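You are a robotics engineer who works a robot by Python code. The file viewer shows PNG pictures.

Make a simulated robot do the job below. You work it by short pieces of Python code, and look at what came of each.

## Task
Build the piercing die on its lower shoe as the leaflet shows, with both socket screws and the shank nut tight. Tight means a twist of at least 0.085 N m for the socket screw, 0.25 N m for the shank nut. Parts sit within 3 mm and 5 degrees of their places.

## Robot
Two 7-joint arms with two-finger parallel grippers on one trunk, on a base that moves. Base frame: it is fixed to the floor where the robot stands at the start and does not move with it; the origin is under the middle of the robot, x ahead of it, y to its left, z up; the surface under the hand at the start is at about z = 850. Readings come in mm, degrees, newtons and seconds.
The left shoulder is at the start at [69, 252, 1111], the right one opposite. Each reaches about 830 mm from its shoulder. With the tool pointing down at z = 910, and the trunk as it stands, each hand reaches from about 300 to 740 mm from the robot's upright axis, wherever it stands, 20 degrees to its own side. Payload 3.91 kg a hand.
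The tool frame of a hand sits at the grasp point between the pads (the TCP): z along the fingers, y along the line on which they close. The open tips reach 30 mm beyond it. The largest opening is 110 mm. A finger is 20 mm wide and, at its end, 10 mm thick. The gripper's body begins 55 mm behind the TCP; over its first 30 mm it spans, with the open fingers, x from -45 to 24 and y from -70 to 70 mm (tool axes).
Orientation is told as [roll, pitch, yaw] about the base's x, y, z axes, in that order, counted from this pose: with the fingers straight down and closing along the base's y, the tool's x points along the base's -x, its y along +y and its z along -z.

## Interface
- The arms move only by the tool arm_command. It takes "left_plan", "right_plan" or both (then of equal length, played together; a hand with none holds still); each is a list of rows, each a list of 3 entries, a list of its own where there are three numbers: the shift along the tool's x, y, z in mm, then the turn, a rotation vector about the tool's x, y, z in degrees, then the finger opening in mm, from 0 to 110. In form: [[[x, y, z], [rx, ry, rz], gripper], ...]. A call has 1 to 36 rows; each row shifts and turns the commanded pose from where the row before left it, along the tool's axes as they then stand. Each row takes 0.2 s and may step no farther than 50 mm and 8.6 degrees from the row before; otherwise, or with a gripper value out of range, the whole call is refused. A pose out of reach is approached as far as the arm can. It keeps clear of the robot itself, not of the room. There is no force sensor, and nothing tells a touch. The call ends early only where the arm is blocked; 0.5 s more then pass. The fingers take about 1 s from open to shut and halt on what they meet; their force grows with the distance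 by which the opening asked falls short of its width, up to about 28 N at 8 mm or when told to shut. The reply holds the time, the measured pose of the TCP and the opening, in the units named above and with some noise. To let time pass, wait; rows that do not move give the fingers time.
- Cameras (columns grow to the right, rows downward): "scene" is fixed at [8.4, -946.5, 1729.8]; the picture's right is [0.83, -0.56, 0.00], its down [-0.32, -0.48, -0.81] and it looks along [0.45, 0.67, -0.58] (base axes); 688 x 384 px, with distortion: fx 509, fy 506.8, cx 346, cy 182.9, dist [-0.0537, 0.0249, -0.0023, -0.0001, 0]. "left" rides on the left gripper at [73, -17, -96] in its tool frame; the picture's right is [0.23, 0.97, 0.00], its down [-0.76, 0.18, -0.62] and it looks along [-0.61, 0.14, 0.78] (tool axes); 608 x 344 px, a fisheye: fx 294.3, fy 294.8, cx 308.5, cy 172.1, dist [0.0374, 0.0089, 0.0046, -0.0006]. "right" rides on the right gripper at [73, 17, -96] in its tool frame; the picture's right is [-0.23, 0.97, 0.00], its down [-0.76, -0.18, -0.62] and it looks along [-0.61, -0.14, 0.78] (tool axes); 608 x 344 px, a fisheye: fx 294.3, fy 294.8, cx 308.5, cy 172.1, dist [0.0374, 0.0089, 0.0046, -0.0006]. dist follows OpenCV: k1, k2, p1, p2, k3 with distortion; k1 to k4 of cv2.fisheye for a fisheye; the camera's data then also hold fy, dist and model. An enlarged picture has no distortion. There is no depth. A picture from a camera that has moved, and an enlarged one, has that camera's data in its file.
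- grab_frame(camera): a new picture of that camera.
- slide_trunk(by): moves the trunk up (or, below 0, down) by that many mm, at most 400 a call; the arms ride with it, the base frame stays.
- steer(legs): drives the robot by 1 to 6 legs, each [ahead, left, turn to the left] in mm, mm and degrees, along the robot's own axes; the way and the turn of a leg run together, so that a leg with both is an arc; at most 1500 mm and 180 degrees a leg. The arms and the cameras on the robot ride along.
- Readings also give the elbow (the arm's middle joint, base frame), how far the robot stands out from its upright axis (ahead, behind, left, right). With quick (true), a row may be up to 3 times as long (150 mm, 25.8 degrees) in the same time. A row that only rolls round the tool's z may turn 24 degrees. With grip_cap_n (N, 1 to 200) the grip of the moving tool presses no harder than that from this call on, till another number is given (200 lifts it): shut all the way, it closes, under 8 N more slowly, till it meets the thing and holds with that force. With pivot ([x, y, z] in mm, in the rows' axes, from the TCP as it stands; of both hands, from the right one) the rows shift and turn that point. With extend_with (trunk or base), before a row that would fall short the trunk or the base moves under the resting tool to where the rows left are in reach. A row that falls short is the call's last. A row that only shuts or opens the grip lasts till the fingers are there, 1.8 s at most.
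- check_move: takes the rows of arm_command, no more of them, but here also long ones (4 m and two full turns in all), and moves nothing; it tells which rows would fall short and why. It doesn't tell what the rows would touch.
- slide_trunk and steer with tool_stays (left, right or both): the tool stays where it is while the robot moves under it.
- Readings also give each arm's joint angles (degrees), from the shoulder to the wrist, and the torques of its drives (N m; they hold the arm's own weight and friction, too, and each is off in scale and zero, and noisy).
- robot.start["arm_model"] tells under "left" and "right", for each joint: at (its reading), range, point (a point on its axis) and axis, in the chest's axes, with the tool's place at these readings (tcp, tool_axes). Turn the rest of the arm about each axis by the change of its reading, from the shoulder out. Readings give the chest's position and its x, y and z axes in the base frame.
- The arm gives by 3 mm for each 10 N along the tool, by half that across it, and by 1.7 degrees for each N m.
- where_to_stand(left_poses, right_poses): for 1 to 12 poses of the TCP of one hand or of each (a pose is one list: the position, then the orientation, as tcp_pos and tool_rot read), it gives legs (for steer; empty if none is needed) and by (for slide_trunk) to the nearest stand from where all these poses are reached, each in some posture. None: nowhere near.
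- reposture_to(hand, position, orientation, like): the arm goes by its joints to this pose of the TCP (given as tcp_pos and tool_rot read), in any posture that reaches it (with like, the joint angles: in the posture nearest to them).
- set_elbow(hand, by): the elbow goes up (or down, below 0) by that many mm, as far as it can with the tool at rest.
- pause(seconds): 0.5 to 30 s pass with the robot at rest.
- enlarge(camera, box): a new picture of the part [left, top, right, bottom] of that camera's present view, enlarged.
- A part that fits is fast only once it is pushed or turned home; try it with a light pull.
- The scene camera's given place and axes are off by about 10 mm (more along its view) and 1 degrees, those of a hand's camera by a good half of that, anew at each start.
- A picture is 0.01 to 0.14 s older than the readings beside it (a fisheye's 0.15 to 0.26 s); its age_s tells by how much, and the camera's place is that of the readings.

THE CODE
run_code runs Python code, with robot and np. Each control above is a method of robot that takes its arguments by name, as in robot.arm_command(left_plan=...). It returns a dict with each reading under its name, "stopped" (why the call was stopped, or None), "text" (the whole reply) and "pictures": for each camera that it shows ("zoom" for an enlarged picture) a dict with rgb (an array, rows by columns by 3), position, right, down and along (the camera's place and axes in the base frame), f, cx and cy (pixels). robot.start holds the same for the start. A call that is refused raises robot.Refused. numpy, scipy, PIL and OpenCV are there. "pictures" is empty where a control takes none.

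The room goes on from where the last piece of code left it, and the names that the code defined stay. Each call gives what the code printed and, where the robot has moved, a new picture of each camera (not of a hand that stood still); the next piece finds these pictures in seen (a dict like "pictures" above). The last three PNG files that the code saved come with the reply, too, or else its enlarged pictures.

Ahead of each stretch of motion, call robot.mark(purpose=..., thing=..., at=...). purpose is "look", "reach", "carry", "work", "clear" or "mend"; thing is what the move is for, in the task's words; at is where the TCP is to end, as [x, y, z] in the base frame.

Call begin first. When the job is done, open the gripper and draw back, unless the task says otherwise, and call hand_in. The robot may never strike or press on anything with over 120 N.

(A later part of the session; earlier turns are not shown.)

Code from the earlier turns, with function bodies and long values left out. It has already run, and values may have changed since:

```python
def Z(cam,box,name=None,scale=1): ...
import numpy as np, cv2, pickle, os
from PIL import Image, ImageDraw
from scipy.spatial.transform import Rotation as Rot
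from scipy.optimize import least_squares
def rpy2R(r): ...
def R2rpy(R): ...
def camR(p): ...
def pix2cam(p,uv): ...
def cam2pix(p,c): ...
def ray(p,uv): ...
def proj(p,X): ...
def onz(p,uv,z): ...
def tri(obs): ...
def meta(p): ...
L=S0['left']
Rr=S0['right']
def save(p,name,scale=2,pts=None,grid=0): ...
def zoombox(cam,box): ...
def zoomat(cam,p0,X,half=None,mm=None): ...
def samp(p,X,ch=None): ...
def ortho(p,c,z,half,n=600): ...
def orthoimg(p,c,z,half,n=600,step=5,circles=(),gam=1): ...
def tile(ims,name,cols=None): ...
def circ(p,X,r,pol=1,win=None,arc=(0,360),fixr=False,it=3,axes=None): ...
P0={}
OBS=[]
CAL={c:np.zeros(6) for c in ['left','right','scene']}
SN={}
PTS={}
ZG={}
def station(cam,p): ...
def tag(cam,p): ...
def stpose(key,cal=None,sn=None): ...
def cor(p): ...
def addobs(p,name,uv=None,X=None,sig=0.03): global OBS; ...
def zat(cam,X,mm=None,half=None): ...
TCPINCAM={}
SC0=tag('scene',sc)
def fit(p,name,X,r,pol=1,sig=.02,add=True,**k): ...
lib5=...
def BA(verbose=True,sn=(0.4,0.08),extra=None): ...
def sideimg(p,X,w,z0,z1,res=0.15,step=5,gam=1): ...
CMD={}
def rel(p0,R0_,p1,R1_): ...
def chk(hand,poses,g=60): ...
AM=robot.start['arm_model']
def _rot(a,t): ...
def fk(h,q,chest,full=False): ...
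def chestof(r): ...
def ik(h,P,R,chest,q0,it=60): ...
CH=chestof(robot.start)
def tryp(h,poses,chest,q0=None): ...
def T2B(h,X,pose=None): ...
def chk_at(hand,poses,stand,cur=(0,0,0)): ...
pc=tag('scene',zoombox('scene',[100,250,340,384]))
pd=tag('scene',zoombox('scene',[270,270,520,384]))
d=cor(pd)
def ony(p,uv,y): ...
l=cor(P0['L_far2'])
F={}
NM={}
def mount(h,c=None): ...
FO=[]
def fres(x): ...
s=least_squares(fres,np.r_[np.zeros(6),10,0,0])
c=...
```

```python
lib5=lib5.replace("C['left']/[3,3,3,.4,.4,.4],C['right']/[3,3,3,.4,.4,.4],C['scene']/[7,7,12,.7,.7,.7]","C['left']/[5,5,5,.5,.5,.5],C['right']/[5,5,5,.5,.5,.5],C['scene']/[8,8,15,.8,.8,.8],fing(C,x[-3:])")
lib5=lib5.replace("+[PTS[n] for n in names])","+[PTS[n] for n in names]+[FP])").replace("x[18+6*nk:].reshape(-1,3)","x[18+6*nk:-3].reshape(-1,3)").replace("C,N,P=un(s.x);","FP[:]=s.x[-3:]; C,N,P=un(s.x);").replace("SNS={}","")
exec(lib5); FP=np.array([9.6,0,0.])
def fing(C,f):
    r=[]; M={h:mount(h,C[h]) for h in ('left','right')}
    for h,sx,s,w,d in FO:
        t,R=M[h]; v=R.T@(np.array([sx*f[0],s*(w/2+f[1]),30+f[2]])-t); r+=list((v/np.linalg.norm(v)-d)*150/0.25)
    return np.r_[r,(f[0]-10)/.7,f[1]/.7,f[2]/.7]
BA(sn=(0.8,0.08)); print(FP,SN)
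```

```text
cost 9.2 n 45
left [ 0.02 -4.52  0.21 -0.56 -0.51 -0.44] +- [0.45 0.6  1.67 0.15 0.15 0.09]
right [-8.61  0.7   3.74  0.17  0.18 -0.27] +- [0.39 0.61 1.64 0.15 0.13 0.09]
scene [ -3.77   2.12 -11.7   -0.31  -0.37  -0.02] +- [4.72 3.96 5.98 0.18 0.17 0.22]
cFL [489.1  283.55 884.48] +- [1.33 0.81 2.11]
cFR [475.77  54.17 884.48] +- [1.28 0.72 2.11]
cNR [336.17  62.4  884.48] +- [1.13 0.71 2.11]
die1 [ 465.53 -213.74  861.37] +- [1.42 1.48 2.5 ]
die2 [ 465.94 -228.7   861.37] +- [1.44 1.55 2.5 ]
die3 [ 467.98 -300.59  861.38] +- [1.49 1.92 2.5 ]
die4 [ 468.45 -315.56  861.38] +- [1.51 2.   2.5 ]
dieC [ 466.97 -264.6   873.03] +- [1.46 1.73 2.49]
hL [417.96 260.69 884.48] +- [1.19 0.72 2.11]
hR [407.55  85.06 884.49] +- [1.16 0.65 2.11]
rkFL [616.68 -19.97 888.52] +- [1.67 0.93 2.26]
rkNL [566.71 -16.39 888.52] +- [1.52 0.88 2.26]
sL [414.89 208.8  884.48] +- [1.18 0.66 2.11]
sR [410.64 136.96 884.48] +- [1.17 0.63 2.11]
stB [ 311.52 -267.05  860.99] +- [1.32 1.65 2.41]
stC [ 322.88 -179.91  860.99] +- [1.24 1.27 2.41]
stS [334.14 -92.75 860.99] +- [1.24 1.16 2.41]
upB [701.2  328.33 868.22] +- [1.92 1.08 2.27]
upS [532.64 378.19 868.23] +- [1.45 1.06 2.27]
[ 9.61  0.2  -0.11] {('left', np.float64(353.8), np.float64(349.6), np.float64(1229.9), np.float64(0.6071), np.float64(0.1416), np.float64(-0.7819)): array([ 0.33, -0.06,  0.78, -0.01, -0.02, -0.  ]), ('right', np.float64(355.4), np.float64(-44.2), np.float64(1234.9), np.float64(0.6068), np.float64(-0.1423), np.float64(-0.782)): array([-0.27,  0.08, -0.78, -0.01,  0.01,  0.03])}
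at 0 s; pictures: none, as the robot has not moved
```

```python
lib9 = r'''
LOG=[]
def note(r):
    global RD
    RD=r; LOG.append({k:v for k,v in r.items() if k not in('pictures','text')}|{'cmd':{h:(CMD[h][0].copy(),CMD[h][1].copy(),CMD[h][2]) for h in CMD},'cams':{c:meta(p) for c,p in r.get('pictures',{}).items()}})
    return r
def pose(h,r=None):
    r=r or RD; return np.array(r[h+'_tcp_pos'],float),rpy2R(r[h+'_tool_rot'])
def show(r=None,hands=('left','right')):
    r=r or RD; print('t',r['time'],'stopped',r['stopped'],'base',r['robot x, y, heading'],'chest',r['chest position'])
    for h in hands:
        P,R=pose(h,r); e=np.degrees(Rot.from_matrix(R@CMD[h][1].T).as_rotvec())
        print(' ',h,P,r[h+'_tool_rot'],'w',r[h+'_grip_width'],'| meas-cmd',P-CMD[h][0],e,'\n     q',r[h+'_joint angles'],'tau',r[h+'_joint torques'])
def W(p,rot=None,g=None,blend=25):
    return dict(p=np.array(p,float),R=None if rot is None else (np.array(rot,float) if np.ndim(rot)==2 else rpy2R(rot)),g=g,b=blend)
def plan(h,wps,v=40,w=8.0,n=None,ease=True):
    """rows through the waypoints, with rounded corners and soft start and stop"""
    P=[CMD[h][0]];Rs=[CMD[h][1]];G=[CMD[h][2]];B=[0]
    for q in wps:
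        P.append(q['p']);Rs.append(Rs[-1] if q['R'] is None else q['R']);G.append(G[-1] if q['g'] is None else q['g']);B.append(q['b'])
    m=len(P)-1; rv=[Rot.from_matrix(Rs[i].T@Rs[i+1]).as_rotvec() for i in range(m)]
    Ls=[np.linalg.norm(P[i+1]-P[i]) for i in range(m)]
    def at(s):
        i=min(int(s),m-1); f=s-i; p=P[i]+(P[i+1]-P[i])*f
        for k in (i,i+1):
            if 0<k<m and B[k]>0 and min(Ls[k-1],Ls[k])>1e-6:
                a=min(B[k]/Ls[k-1],.5); b=min(B[k]/Ls[k],.5)
                if k-a<s<k+b:
                    t=.5*(s-(k-a))/a if s<k else .5+.5*(s-k)/b
                    p=(1-t)**2*(P[k]-(P[k]-P[k-1])*a)+2*t*(1-t)*P[k]+t*t*(P[k]+(P[k+1]-P[k])*b)
        return p,Rs[i]@Rot.from_rotvec(rv[i]*f).as_matrix(),G[i]+(G[i+1]-G[i])*f
    ss=np.linspace(0,m,m*100+1); A=[at(s) for s in ss]
    c=np.array([max(np.linalg.norm(A[k+1][0]-A[k][0])/v,np.degrees(np.linalg.norm(rv[min(k//100,m-1)]))/100/w,abs(A[k+1][2]-A[k][2])/25,1e-6) for k in range(len(ss)-1)])
    C=np.r_[0,np.cumsum(c)]; T=C[-1]
    N=n or max(1,int(np.ceil(T+(1.6 if ease and T>1 else 0))))
    prof=np.ones(N)
    if ease and N>=4: prof[0]=.45; prof[-1]=.3; prof[-2]=.7
    elif ease and N==3: prof[-1]=.5
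    u=np.cumsum(prof)/prof.sum()*T
    return [at(min(np.interp(x,C,ss),m)) for x in u]
def rows_of(h,seq):
    p,R=CMD[h][:2]; rows=[]
    for p1,R1,g in seq:
        d,r=rel(p,R,p1,R1); rows.append([[round(float(x),4) for x in d],[round(float(x),4) for x in r],float(np.clip(g,0,110))]); p,R=p1,R1
    return rows
def run(left=None,right=None,verbose=True,**kw):
    S={h:list(s) for h,s in (('left',left),('right',right)) if s}; n=max(len(s) for s in S.values())
    for s in S.values(): s+=[s[-1]]*(n-len(s))
    for i in range(0,n,36):
        a={h+'_plan':rows_of(h,s[i:i+36]) for h,s in S.items()}
        r=robot.arm_command(**a,**kw)
        for h,s in S.items(): q=s[i:i+36][-1]; CMD[h]=[q[0].copy(),q[1].copy(),q[2]]
        note(r)
        if r['stopped']: print('STOPPED',r['text'][:900]); break
    if verbose: show(r,list(S))
    return r
def hold(h,g,n=1): return [(CMD[h][0].copy(),CMD[h][1].copy(),g)]*n
def test(left=None,right=None):
    a={}
    for h,s in (('left',left),('right',right)):
        if s: a[h+'_plan']=rows_of(h,s if len(s)<=36 else s[::-2][::-1])
    return robot.check_move(**a)['text']
def mark(purpose,thing,at): robot.mark(purpose=purpose,thing=thing,at=[round(float(x),1) for x in at])
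'''
exec(lib9); RD=robot.start
def chest_at(st,ch=None):
    cp,cR=ch or CH; Rz=Rot.from_euler('z',st[2],degrees=True).as_matrix(); return Rz@(cp-[2.1,.4,0])+[st[0],st[1],0],Rz@cR
l=cor(P0['L_nut'])
X,r=fit(l,'btnTop',onz(l,proj(cor(P0['L_nut']),[797,251,858.5]),858.5),6.2,pol=0,win=2.5,add=False)
tile([orthoimg(l,X,858.5,20,circles=[(X[0],X[1],r)]),orthoimg(cor(L),[720,200],847,250,step=50)],'a.png')
for st in [(33,139,-35),(-10,145,-35)]:
    q=tryp('left',[[797,251,970,0,0,-35],[797,251,883,0,0,-35],[560,320,980,0,0,-95]],chest_at(st),q0=[120,45,-95,60,100,-90,30])
q=tryp('left',[[560,320,980,0,0,-95],[413,173,950,0,0,-93]],chest_at((0,145,0)),q0=q)
```

```text
btnTop left [798.88 250.63 858.5 ] d=12.63 e=0.040
[797, 251, 970, 0, 0, -35] [128.  61. -95.  66.  93. -94.   5.] err 0.0 [ 544.  426. 1137.]
[797, 251, 883, 0, 0, -35] [119.  61. -97.  66.  93. -83.   5.] err 0.0 [ 545.  426. 1107.]
[560, 320, 980, 0, 0, -95] [ 132.   97.  -90.  128.   97. -101.  -28.] err 0.0 [ 416.  586. 1108.]
[797, 251, 970, 0, 0, -35] [127.  51. -96.  46.  93. -94.  -5.] err 0.0 [ 516.  377. 1139.]
[797, 251, 883, 0, 0, -35] [118.  51. -96.  46.  94. -84.  -5.] err 0.0 [ 517.  378. 1102.]
[560, 320, 980, 0, 0, -95] [ 132.   92.  -91.  119.   95. -100.  -32.] err 0.0 [ 396.  575. 1114.]
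[560, 320, 980, 0, 0, -95] [127.  33. -92.  88.  97. -93. -40.] err 0.0 [ 359.  554. 1152.]
[413, 173, 950, 0, 0, -93] [126.  20. -92. 111.  96. -88.  -2.] err 0.0 [ 388.  481. 1149.]
at 0 s; pictures: a.png
```

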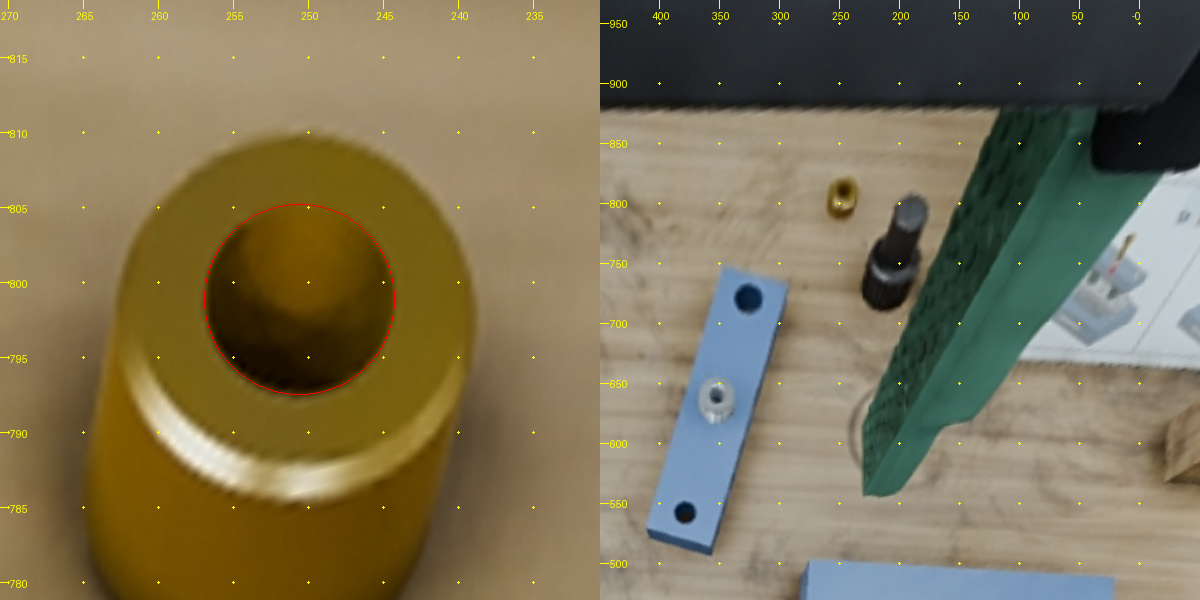

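```python
s0=cor(SC0); br=onz(s0,[414,254.5],847); print('leaf BR',br)
u=np.array([np.sin(np.radians(3.4)),np.cos(np.radians(3.4)),0])
o,d=ray(s0,[476,149]); tr=o+d[0]*((br-o)@u)/(d[0]@u); print('TR',tr)
print('TL',onz(s0,[377,83],tr[2]))
ch=chest_at((20,142,-35))
qa=np.array(AM['left']['at']); qb,e,el=ik('left',np.array([785,258,990.]),rpy2R([0,0,-35]),ch,[128,61,-95,66,93,-94,5]); print(qb,e)
for s in np.linspace(0,1,7):
    P,R,pts,_=fk('left',qa+(qb-qa)*s,ch,True); print(P.round(),R2rpy(R).round(),pts[3].round())
```

```text
leaf BR [ 646.86 -279.06  847.  ]
TR [ 799.49 -288.13 1109.35]
TL [ 822.66  128.87 1109.35]
[129.82  60.57 -94.75  64.96  92.84 -96.52   4.35] 0.0014068394365619895
[ 578.  198. 1135.] [  0.  -0. -35.] [ 447.  475. 1290.]
[ 636.  304. 1132.] [ -6.  -5. -21.] [ 417.  541. 1249.]
[ 670.  376. 1082.] [-13.  -4. -13.] [ 409.  574. 1186.]
[ 695.  388. 1012.] [-19.  -1. -12.] [ 428.  571. 1126.]
[720. 349. 960.] [-20.   1. -18.] [ 465.  536. 1092.]
[749. 294. 948.] [-14.   1. -27.] [ 505.  483. 1097.]
[785. 258. 990.] [  0.  -0. -35.] [ 530.  428. 1144.]
at 0 s; pictures: none, as the robot has not moved
```

```python
mark('reach','die button',[798,251,884])
r=note(robot.steer(legs=[[-10,145,-35]])); print(r['text'][:1200])
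```

```text
time: 2.2
left_tcp_pos: [592.9, 192.1, 1136.3]
left_tool_rot: [0.1, 0.0, -35.1]
left_grip_width: 110.2
left_joint angles: [8.6, 123.8, 38.5, 106.2, 124.1, -93.4, 34.5]
left_joint torques: [9.91, 8.52, 5.93, -5.36, -0.13, -0.04, 0.04]
left_elbow: [463.7, 469.5, 1289.1]
right_tcp_pos: [346.8, -157.6, 1137.4]
right_tool_rot: [0.2, 0.0, -35.3]
right_grip_width: 110.0
right_joint angles: [130.7, 18.9, -65.7, 99.4, -72.9, 115.2, -93.1]
right_joint torques: [16.79, -2.4, 7.69, -1.98, 0.14, 0.03, -0.03]
right_elbow: [156.7, -355.1, 1186.6]
trunk travel left (down, up): [-375.0, 139.0]
robot x, y, heading: [31.4, 140.9, -35.1]
stands out: [479.0, 300.0, 598.0, 405.0]
chest position: [75.4, 108.2, 1119.6]
chest axes: [[0.7156, -0.5035, -0.4842], [0.5758, 0.8176, 0.0008], [0.3954, -0.2794, 0.875]]
at 2 s; pictures: scene, right, left
```

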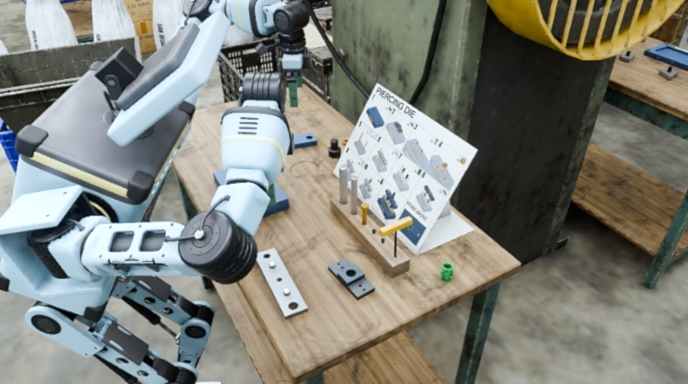

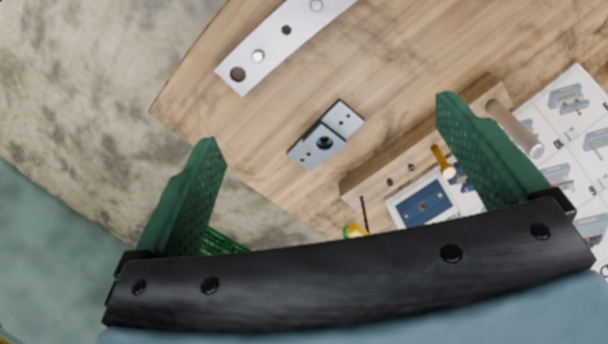

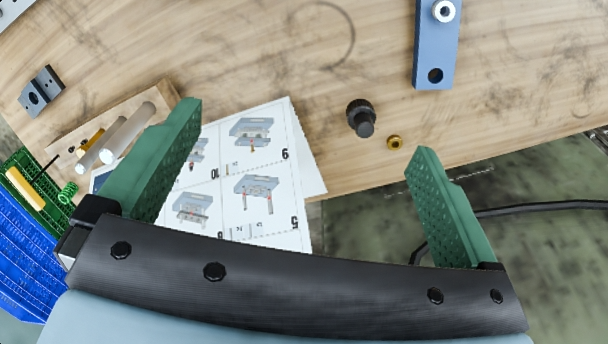

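```python
RAD={'die1':3.07,'die2':3.31,'die3':3.31,'die4':3.07,'dieC':12.25,'stC':6.5,'stB':11.4,'stS':8.8,'hR':8.3,'sR':3.,'sL':3.,'hL':10.8,'upB':11.,'upS':8.75,'btnTop':6.3}
POL={'btnTop':0}
PTS['btnTop']=np.array([798.9,250.6,858.5]); addobs(cor(P0['L_nut']),'btnTop',X=PTS['btnTop'],sig=.02)
def auto(cam,names,mm=None,sig=.02,win=None,p=None,ims=None):
    """one enlarged picture about the named features; fit and add each"""
    c=np.mean([PTS[n] for n in names],0); ext=max(np.linalg.norm(PTS[n]-c)+RAD[n]+6 for n in names)
    p=cor(p or zat(cam,c,mm=mm or ext*1.1))
    for n in names:
        try:
            X,r,e=circ(p,PTS[n],RAD[n],POL.get(n,1),win=win or min(RAD[n]*.7,3))
        except Exception as ex: print(n,'failed',ex); continue
        ok=abs(r-RAD[n])<.3+.02*r and e<.2
        print(' ',cam,n,'off',X-PTS[n],'d=%.2f e=%.2f'%(2*r,e),'' if ok else 'REJECT')
        if ok: addobs(p,n,X=X,sig=sig)
        if ims is not None: ims.append(orthoimg(p,X,X[2],RAD[n]+4,n=250,circles=[(X[0],X[1],r)]))
    return p
for h in('left','right'):
    p=seen[h]; P,R=pose(h); print(h,R.T@(p['position']-P), np.degrees(Rot.from_matrix((R@NM[h][1]).T@camR(p)).as_rotvec()))
ims=[]
auto('right',['die1','die2','die3','die4','dieC'],ims=ims);auto('right',['stB','stC'],ims=ims)
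auto('left',['upB'],ims=ims);auto('left',['btnTop'],ims=ims);auto('left',['die1','die2','dieC'],ims=ims,sig=.04)
auto('scene',['upB'],ims=ims);auto('scene',['stS'],ims=ims)
tile(ims,'a.png',5)
p=zoombox('left',[215,105,305,235]); Image.fromarray(p['rgb'][::-1,::-1]).resize((1000,1000)).save('b.png')
P0['S_posts']=tag('scene',zoombox('scene',[320,130,380,220])); save(P0['S_posts'],'c.png',2)
```

```text
left [ 73.28 -17.48 -94.93] [ 0.08 -0.02 -0.06]
right [ 72.    17.23 -95.64] [ 0.02 -0.02  0.04]
  right die1 off [-1.32 -0.9   0.  ] d=6.14 e=0.03 
  right die2 off [-1.32 -0.91  0.  ] d=6.65 e=0.02 
  right die3 off [-1.46 -0.6   0.  ] d=6.63 e=0.02 
  right die4 off [-1.54 -0.52  0.  ] d=6.12 e=0.03 
  right dieC off [-1.46 -0.78  0.  ] d=24.61 e=0.07 
  right stB off [-0.9  -0.39  0.  ] d=22.73 e=0.05 
  right stC off [-0.85 -0.82  0.  ] d=12.99 e=0.06 
  left upB off [-2.27 -1.1   0.  ] d=22.93 e=0.05 
  left btnTop off [-3.08 -0.56  0.  ] d=12.65 e=0.03 
  left die1 off [-1.05  0.33  0.  ] d=7.47 e=0.39 REJECT
  left die2 off [-2.27 -1.76  0.  ] d=6.87 e=0.03 
  left dieC off [-2.3  -2.02  0.  ] d=24.47 e=0.06 
  scene upB off [0.38 1.5  0.  ] d=22.60 e=0.07 
  scene stS off [ 0.02 -0.55  0.  ] d=17.85 e=0.08
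at 2 s; pictures: a.png, b.png, c.png
```

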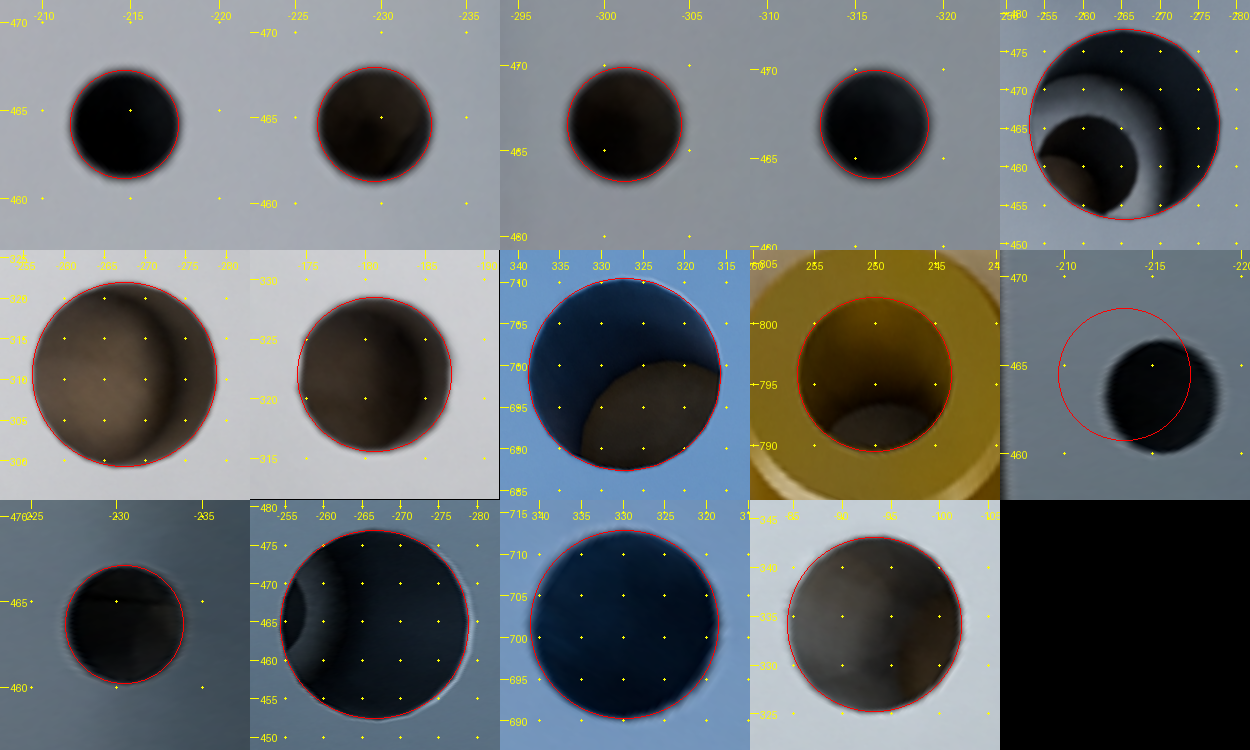

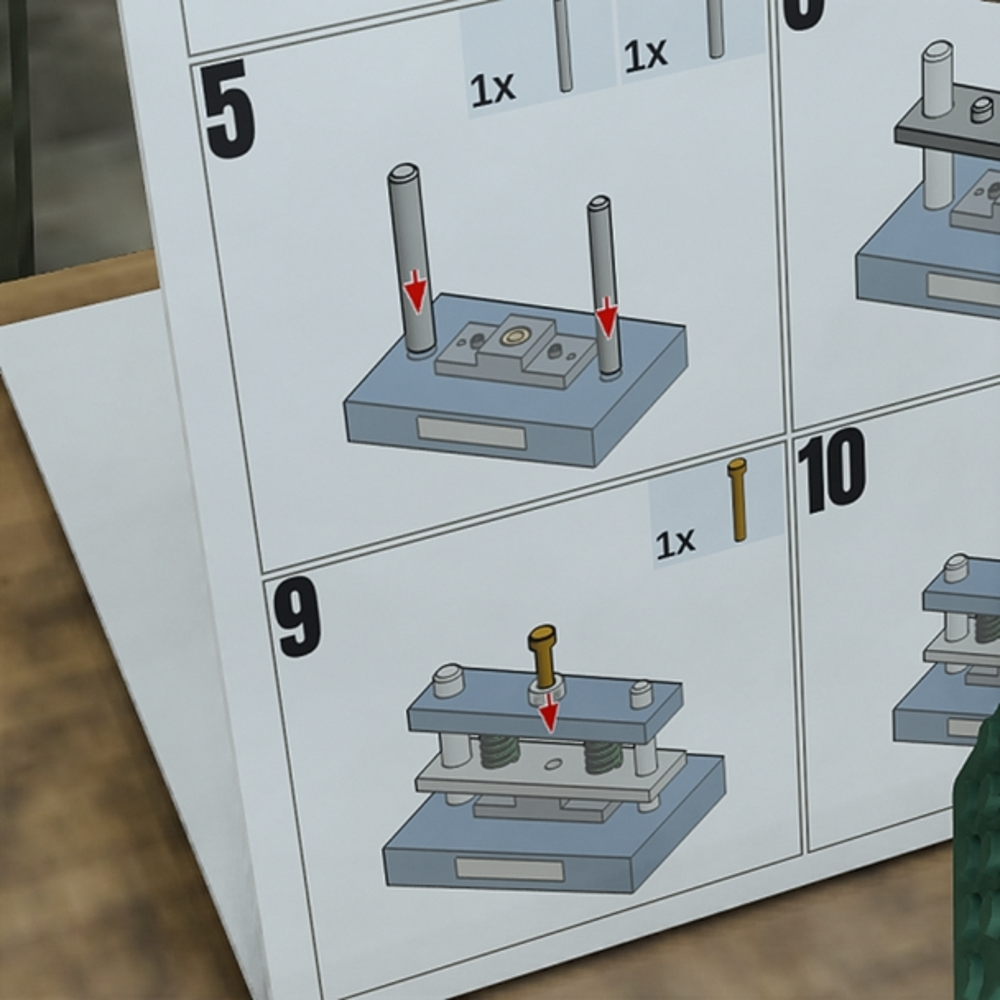

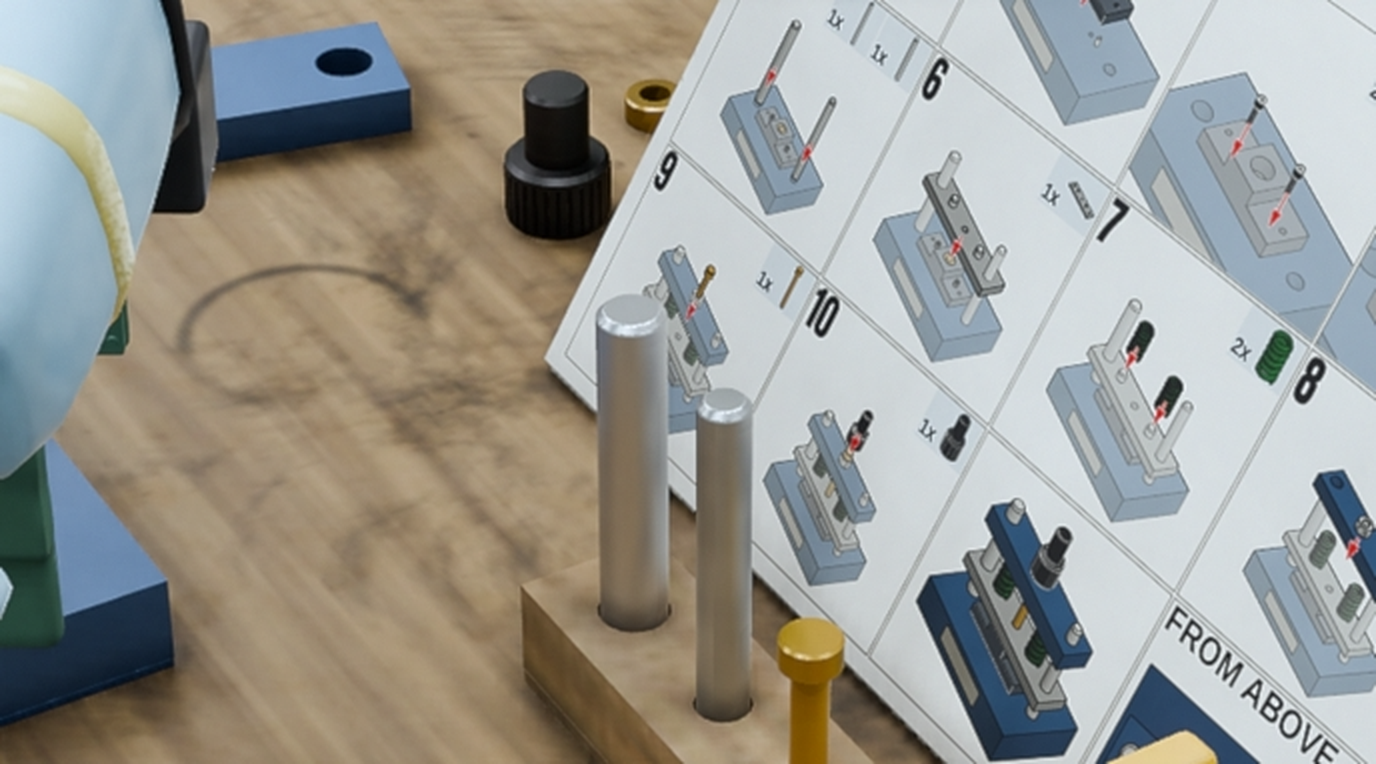

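```python
RAD['upB']=11.35;RAD['upS']=8.85
BA(verbose=['btnTop','upB','dieC','hL'],sn=(0.5,0.08))
P0['R1_scr']=zat('right',[578,-215,898],mm=40); P0['R1_key']=zat('right',[572,-290,935],mm=70); P0['L1_posts']=zat('left',[586,-100,985],mm=75); P0['L1_nut']=zat('left',[730,214,880],mm=35)
tile([orthoimg(cor(P0['R1_scr']),[578,-215],900,32,n=500),orthoimg(cor(P0['S_rack']),[578,-215],900,32,n=500),orthoimg(cor(P0['R_screw']),[578,-215],900,32,n=500)],'a.png')
tile([orthoimg(cor(P0[k]),[587,-75],1005,45,n=500) for k in ['L1_posts','S_posts','R_posts']],'b.png')
tile([orthoimg(cor(P0[k]),[729,214],903,25,n=500) for k in ['L1_nut','S_posts','L_nut']],'c.png')
```

```text
cost 16.7 n 58
left [-0.22 -4.48 -1.05 -0.59 -0.42 -0.42] +- [0.37 0.56 1.49 0.13 0.12 0.07]
right [-8.84  0.9   2.48  0.19  0.24 -0.3 ] +- [0.34 0.56 1.46 0.12 0.1  0.08]
scene [ -2.16   0.06 -12.08  -0.39  -0.47   0.09] +- [3.37 2.75 4.09 0.11 0.12 0.14]
btnTop [795.74 250.87 860.76] +- [2.03 0.71 2.48]
dieC [ 465.83 -264.59  873.87] +- [1.07 1.13 2.12]
hL [416.68 260.49 885.6 ] +- [0.87 0.46 1.83]
upB [699.48 328.11 869.37] +- [1.41 0.75 2.01]
at 2 s; pictures: a.png, b.png, c.png
```

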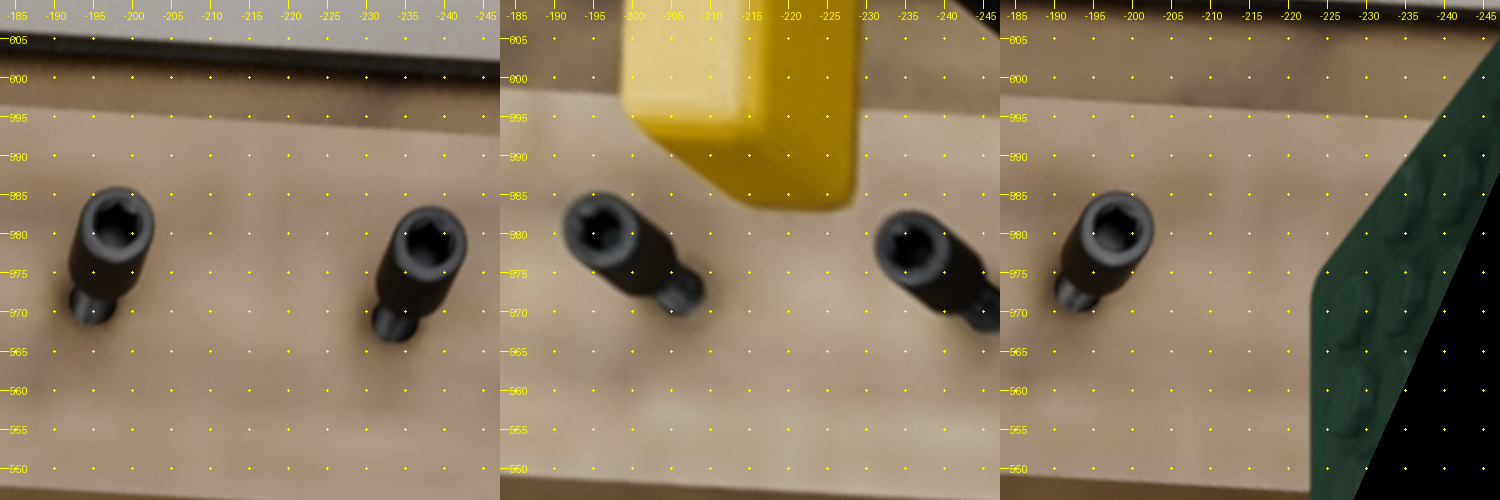

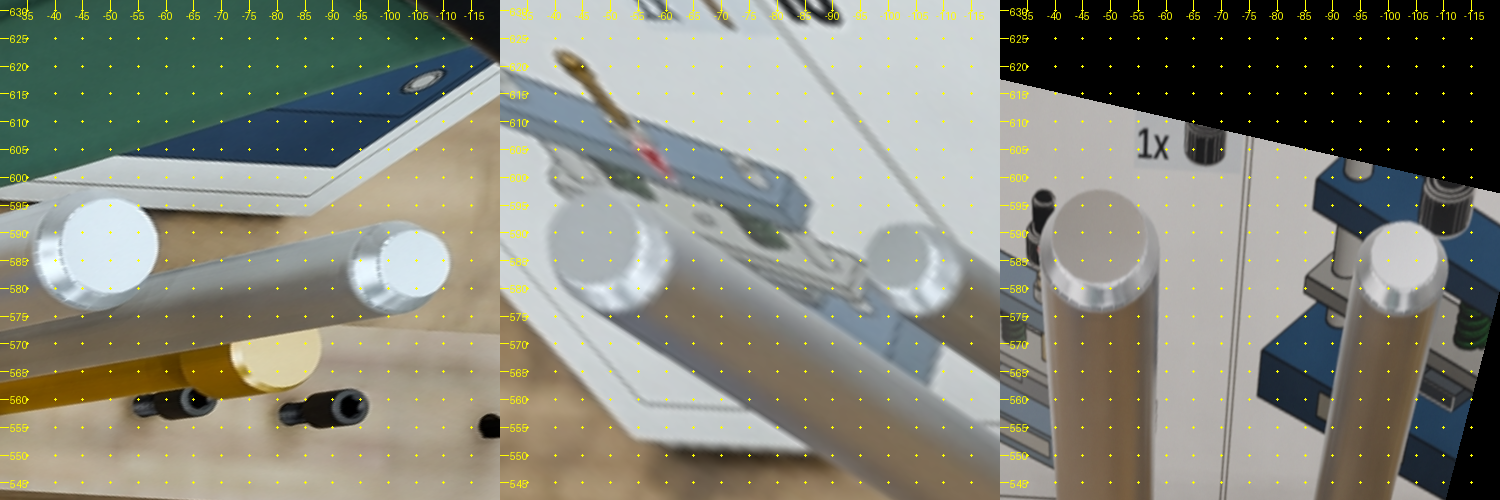

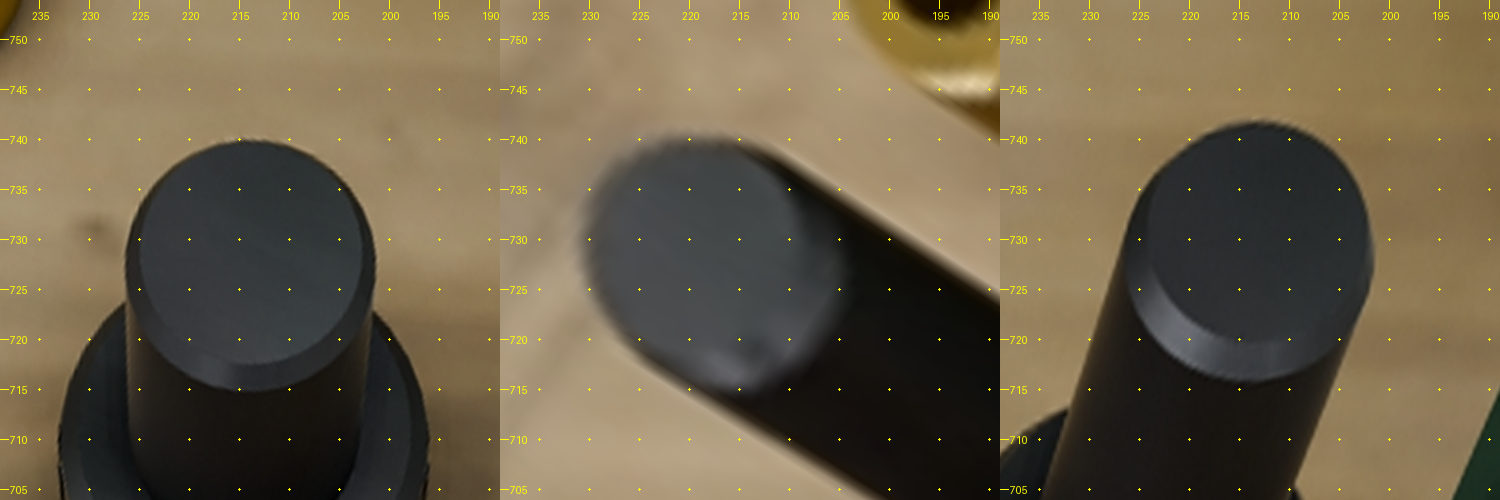

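```python
def man(k,name,X,sig=.03): addobs(cor(P0[k]) if isinstance(k,str) else k,name,X=np.array(X,float),sig=sig)
man('R1_scr','scr1',[581.2,-198.1,900]);man('R1_scr','scr2',[578.7,-238.1,900]);man('S_rack','scr1',[580.7,-195.8,900],.015);man('S_rack','scr2',[578.4,-235.7,900],.015);man('R_screw','scr1',[580.8,-198,900])
man('L1_posts','pB',[587.7,-49.8,1005]);man('L1_posts','pS',[584.5,-104.7,1005]);man('S_posts','pB',[589.3,-47.6,1005],.02);man('S_posts','pS',[585.9,-102.4,1005],.02);man('R_posts','pB',[589.5,-47.8,1005]);man('R_posts','pS',[586.1,-102.7,1005])
man('L1_nut','nut',[728.7,213.9,903]);man('S_posts','nut',[729.7,219.6,903],.02);man('L_nut','nut',[730.9,213.2,903])
ZG['scr']=['scr1','scr2']
BA(verbose=['btnTop','scr1','scr2','pB','pS','nut','hL','dieC'],sn=(0.5,0.08))
r=note(robot.reposture_to(hand='left',position=[790,254,1005],orientation=[0,0,-35],like=[130,61,-95,66,93,-96,4]))
CMD['left']=[np.array([790,254,1005.]),rpy2R([0,0,-35]),110.]
CMD['right']=[*pose('right'),110.]
show()
```

```text
cost 21.1 n 72
left [ 0.11 -4.3  -1.84 -0.55 -0.53 -0.45] +- [0.32 0.55 1.45 0.12 0.1  0.07]
right [-9.06  1.03  1.71  0.21  0.3  -0.29] +- [0.31 0.55 1.41 0.12 0.1  0.07]
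scene [-6.04 -0.24 -7.92 -0.34 -0.38 -0.02] +- [2.36 2.36 2.83 0.09 0.1  0.1 ]
btnTop [793.23 250.52 863.38] +- [1.62 0.66 2.07]
dieC [ 464.76 -263.25  876.29] +- [0.93 0.87 1.78]
hL [416.01 260.13 887.16] +- [0.82 0.44 1.66]
nut [724.78 214.16 908.64] +- [1.26 0.55 1.82]
pB [ 586.77  -47.76 1007.67] +- [0.9  0.51 1.53]
pS [ 583.47 -102.21 1007.69] +- [0.93 0.57 1.55]
scr1 [ 577.81 -196.35  904.27] +- [1.06 0.75 1.73]
scr2 [ 575.43 -236.05  904.27] +- [1.09 0.83 1.73]
t 7.4 stopped None base [31.5, 141.3, -35.1] chest [74.9, 108.8, 1120.5]
  left [ 790.9  253.8 1004.3] [-0.2, 0.1, -34.9] w 110.2 | meas-cmd [ 0.9 -0.2 -0.7] [-0.11  0.2   0.1 ] 
     q [128.7, 62.1, -89.8, 68.1, 91.2, -100.0, 6.2] tau [14.1, -1.59, 6.74, -1.26, -0.07, -0.1, 0.02]
  right [ 347.7 -158.4 1136.6] [0.2, 0.0, -35.3] w 110.0 | meas-cmd [0. 0. 0.] [0. 0. 0.] 
     q [130.7, 18.9, -65.6, 99.4, -72.9, 115.2, -93.1] tau [16.28, -1.79, 7.84, -2.71, 0.16, 0.0, -0.02]
at 7 s; pictures: scene, left
```

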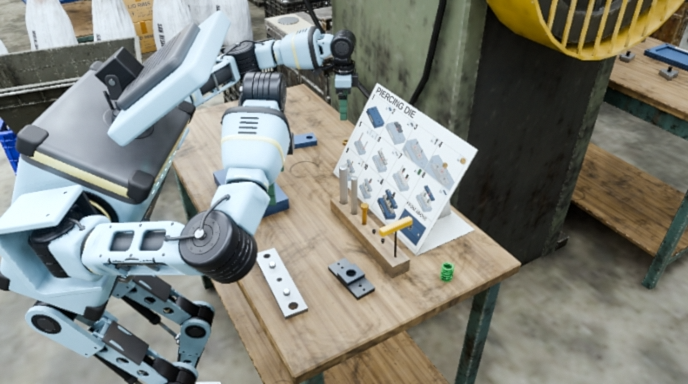

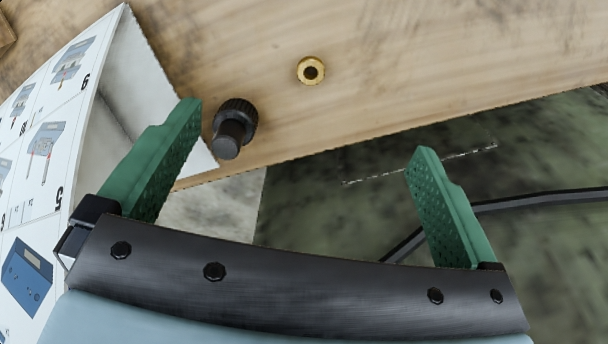

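```python
print(r['text'][-600:])
l=cor(tag('left',seen['left']))
print('nut base',onz(l,[236,118],850),'nut top',onz(l,[226,148],908),'button',onz(l,[311,72],863))
print('expected px',proj(l,[PTS['nut'],PTS['btnTop']]))
P0['L2_nut']=tag('left',zoombox('left',[195,85,275,165])); P0['L2_all']=tag('left',zoombox('left',[100,0,340,200]))
save(P0['L2_all'],'a.png',1.5)
p=zoombox('scene',[300,110,370,170]); save(p,'b.png',2)
```

```text
.59, 6.74, -1.26, -0.07, -0.1, 0.02]
left_elbow: [543.3, 430.3, 1141.7]
right_tcp_pos: [347.7, -158.4, 1136.6]
right_tool_rot: [0.2, 0.0, -35.3]
right_grip_width: 110.0
right_joint angles: [130.7, 18.9, -65.6, 99.4, -72.9, 115.2, -93.1]
right_joint torques: [16.28, -1.79, 7.84, -2.71, 0.16, 0.0, -0.02]
right_elbow: [156.7, -355.1, 1186.6]
trunk travel left (down, up): [-375.0, 139.0]
robot x, y, heading: [31.5, 141.3, -35.1]
stands out: [597.0, 300.0, 600.0, 404.0]
chest position: [74.9, 108.8, 1120.5]
chest axes: [[0.7151, -0.504, -0.4843], [0.5761, 0.8174, 0.0001], [0.3958, -0.2791, 0.8749]]
nut base [813.28 163.89 850.  ] nut top [811.55 169.93 908.  ] button [793.55 251.04 863.  ]
expected px [[218.48  26.18]
 [310.27  72.03]]
at 7 s; pictures: a.png, b.png
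```

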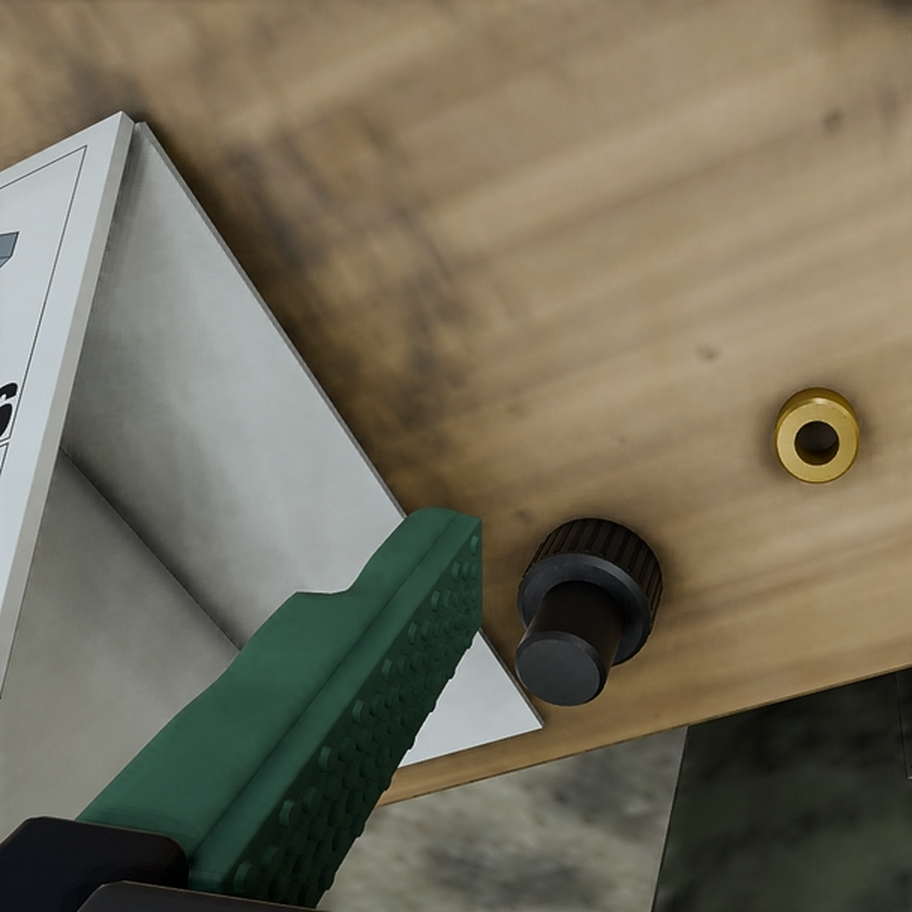

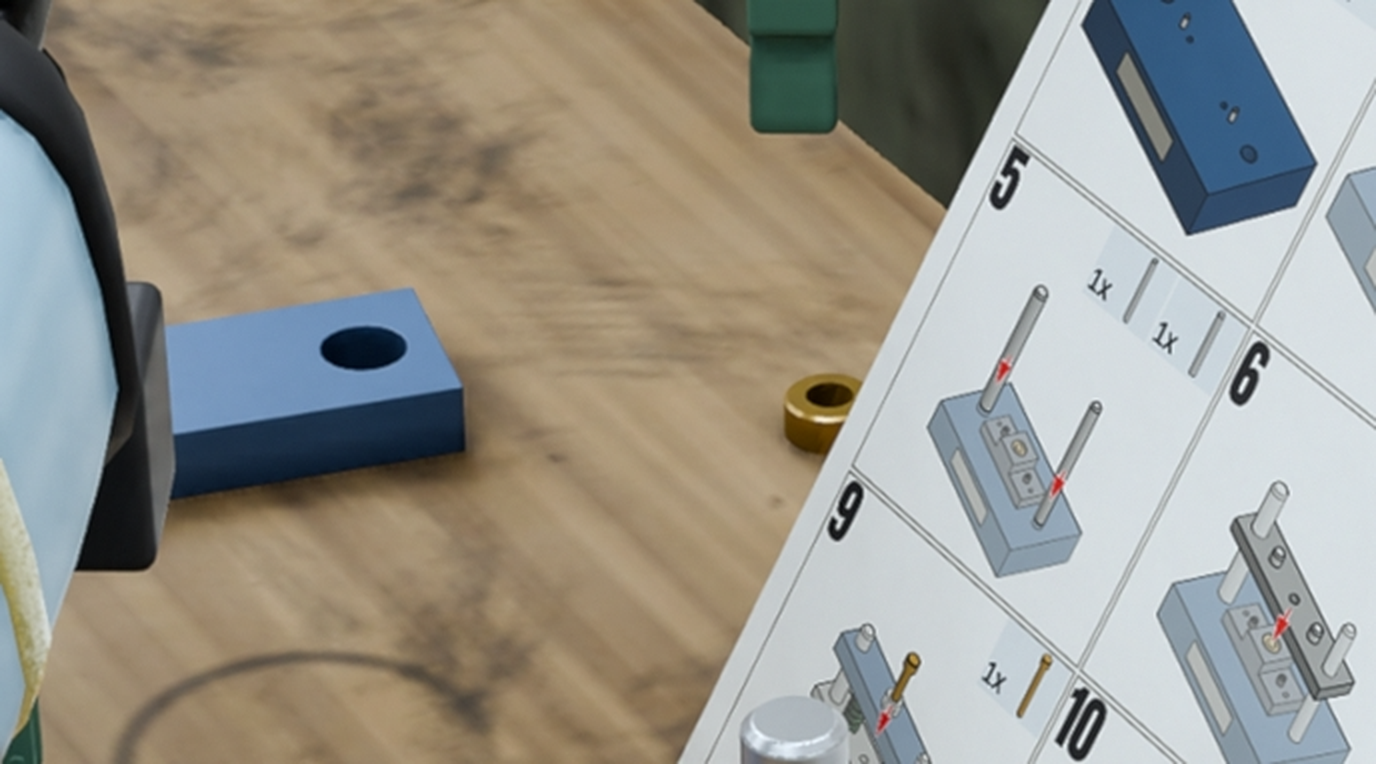

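```python
OBS[:]=[o for o in OBS if o[1]!='nut']; PTS.pop('nut')
ims=[]; auto('left',['btnTop'],ims=ims)
BA(verbose=['btnTop','hL','dieC'],sn=(0.5,0.08))
l2=cor(P0['L2_nut']); la=cor(P0['L2_all']); l=cor(seen['left']); s0=cor(SC0)
ims.append(orthoimg(l2,[811,168],908.5,25,n=500)); ims.append(orthoimg(l2,[811,168],851,35,n=500)); tile(ims,'a.png')
print('leaflet corners',onz(la,np.array([[143,123],[543,726]])/1.5,853).ravel(),'table far edge',onz(la,np.array([[690,724],[905,667]])/1.5,851).ravel())
print('press foot',onz(s0,[[520,262],[562,243]],0).ravel())
p=zat('scene',CMD['left'][0]+[0,0,90],mm=150); 
pts=[[0,0,0],[73,-17,-96]]+[[x,y,z] for x in (-45,24) for y in(-70,70) for z in (-55,-85)]+[[x,y,30] for x in(-10,10) for y in (-55,55)]
save(p,'b.png',2,proj(cor(p),T2B('left',pts,CMD['left'][:2])))
```

```text
left btnTop off [1.04 0.09 0.  ] d=12.53 e=0.01 
cost 19.8 n 70
left [ 0.   -4.31 -1.48 -0.54 -0.49 -0.43] +- [0.31 0.54 1.42 0.12 0.1  0.07]
right [-9.04  0.97  2.14  0.21  0.3  -0.29] +- [0.31 0.54 1.36 0.11 0.09 0.07]
scene [-6.52  0.65 -8.28 -0.32 -0.35 -0.06] +- [2.24 2.4  2.69 0.1  0.09 0.11]
btnTop [794.68 250.56 861.88] +- [1.02 0.51 1.87]
dieC [ 465.07 -263.48  875.68] +- [0.78 0.78 1.61]
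hL [416.36 260.28 886.41] +- [0.74 0.4  1.52]
Traceback (most recent call last):
  File "code29", line 5, in <module>
    l2=cor(P0['L2_nut']); la=cor(P0['L2_all']); l=cor(seen['left']); s0=cor(SC0)
                                                  ~~~^^^^^^^^^^^^^^
KeyError: 'key'
at 7 s; pictures: 122_zoom.png
```

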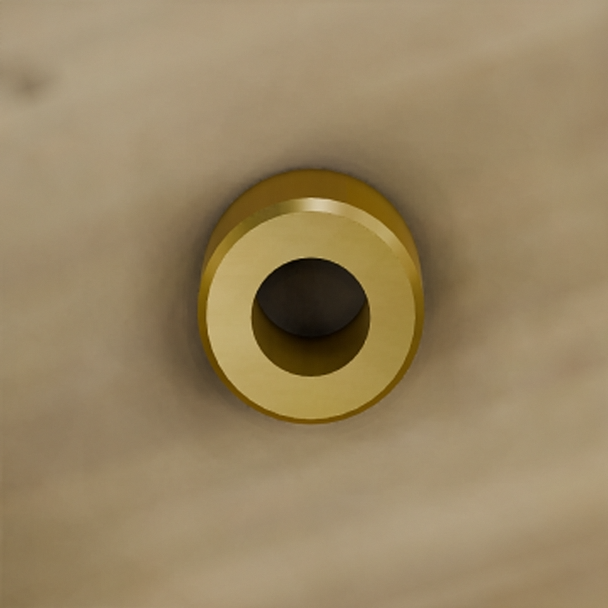

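```python
def cur(cam): return cor(tag(cam,robot.grab_frame(camera=cam)['pictures'][cam]))
l2=cor(P0['L2_nut']); la=cor(P0['L2_all']); s0=cor(SC0); ims=[]
ims.append(orthoimg(l2,[811,168],907.5,25,n=500)); ims.append(orthoimg(l2,[811,168],850,35,n=500)); tile(ims,'a.png')
print('leaflet corners',onz(la,np.array([[143,123],[543,726]])/1.5,853).ravel(),'table far edge',onz(la,np.array([[690,724],[905,667]])/1.5,851).ravel())
print('press foot',onz(s0,[[520,262],[562,243]],0).ravel())
p=zat('scene',CMD['left'][0]+[0,0,90],mm=150); 
pts=[[0,0,0],[73,-17,-96]]+[[x,y,z] for x in (-45,24) for y in(-70,70) for z in (-55,-85)]+[[x,y,30] for x in(-10,10) for y in (-55,55)]
save(p,'b.png',2,proj(cor(p),T2B('left',pts,CMD['left'][:2])))
```

```text
leaflet corners [668.27 129.15 853.   857.58 117.51 853.  ] table far edge [877.68 167.5  851.   882.41 248.98 851.  ]
press foot [1653.44   40.89    0.   1934.4    12.56    0.  ]
at 7 s; pictures: a.png, b.png
```

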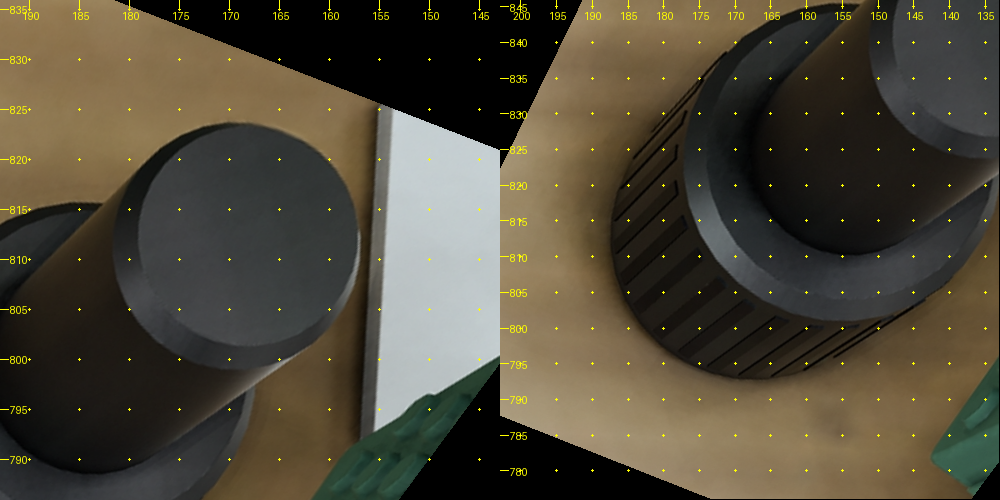

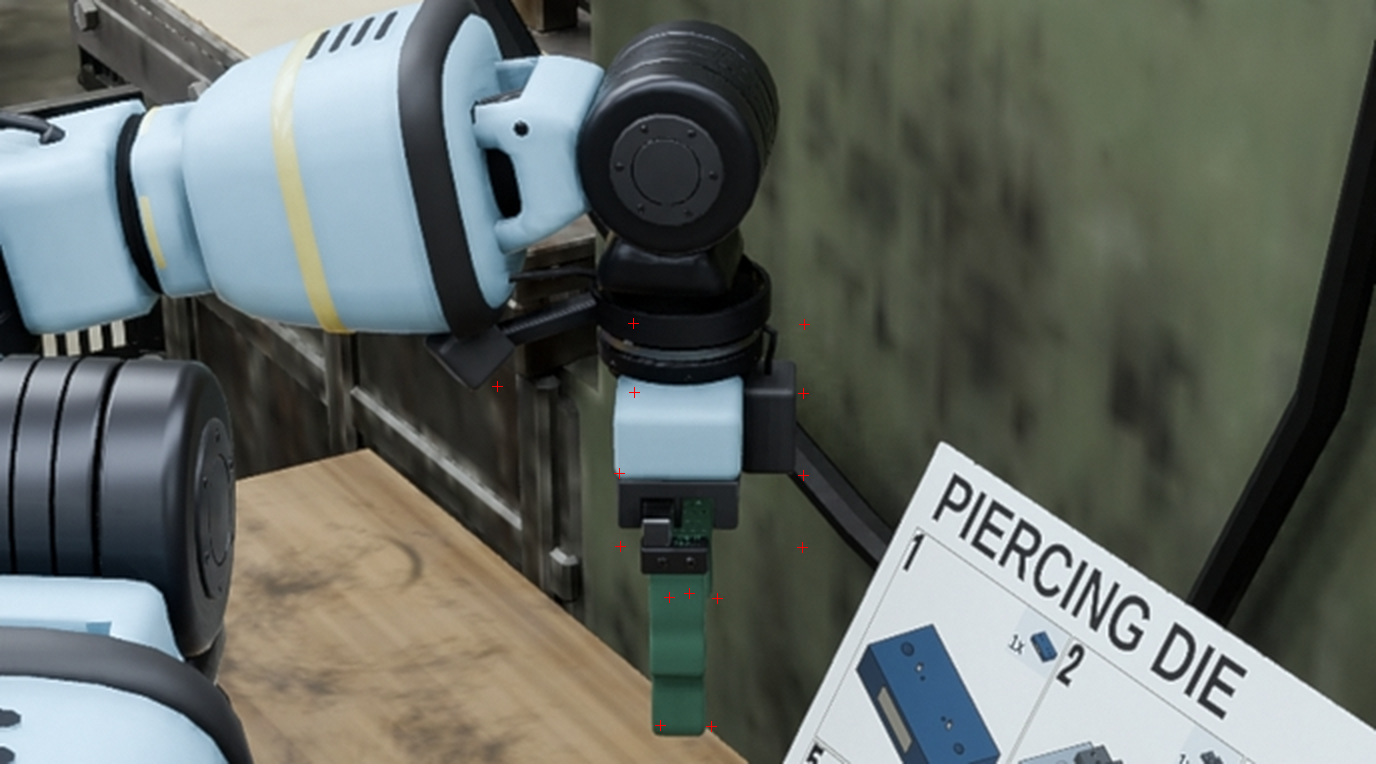

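```python
Rn=rpy2R([0,-25,-75]); tz=Rn[:,2]; Gn=np.array([812.3,168,896])-18*tz
s=plan('left',[W(Gn-55*tz,Rn,52),W(Gn)],v=32)
print(len(s),test(left=s))
# clearance of the hand to the leaflet's edge
edge=np.array([np.array([668,131,850])+t*np.array([154,-9,259]) for t in np.linspace(0,1,60)])
def boxd(X,lo,hi): return np.linalg.norm(np.maximum(np.maximum(np.array(lo)-X,X-np.array(hi)),0),axis=1).min()
def handd(X,P,R,g):
    T=(X-P)@R
    return min(boxd(T,[-11,-g/2-20,-55],[11,g/2+20,30]),boxd(T,[-24,-70,-110],[24,70,-55]),boxd(T,[-45,-30,-125],[45,30,-60]),boxd(T,[65,-35,-130],[102,35,-92]),np.linalg.norm(T-[0,0,-190],axis=1).min()-68)
print([round(handd(edge,*q)) for q in s])
mark('mend','shank nut',Gn)
run(left=s+hold('left',52,0));
```

```text
10 every row is in reach
[59, 57, 55, 53, 52, 53, 53, 42, 36, 32]
t 9.8 stopped None base [31.6, 141.3, -35.1] chest [77.3, 109.1, 1117.4]
  left [810.4 174.6 911.8] [-0.1, -25.0, -75.0] w 52.6 | meas-cmd [ 0.07 -0.75 -0.51] [-0.02  0.09 -0.04] 
     q [113.8, 63.6, -86.0, 70.5, 102.5, -67.7, -36.0] tau [14.57, 1.5, 7.3, -1.01, 0.17, 0.23, 0.01]
at 10 s; pictures: scene, left
```

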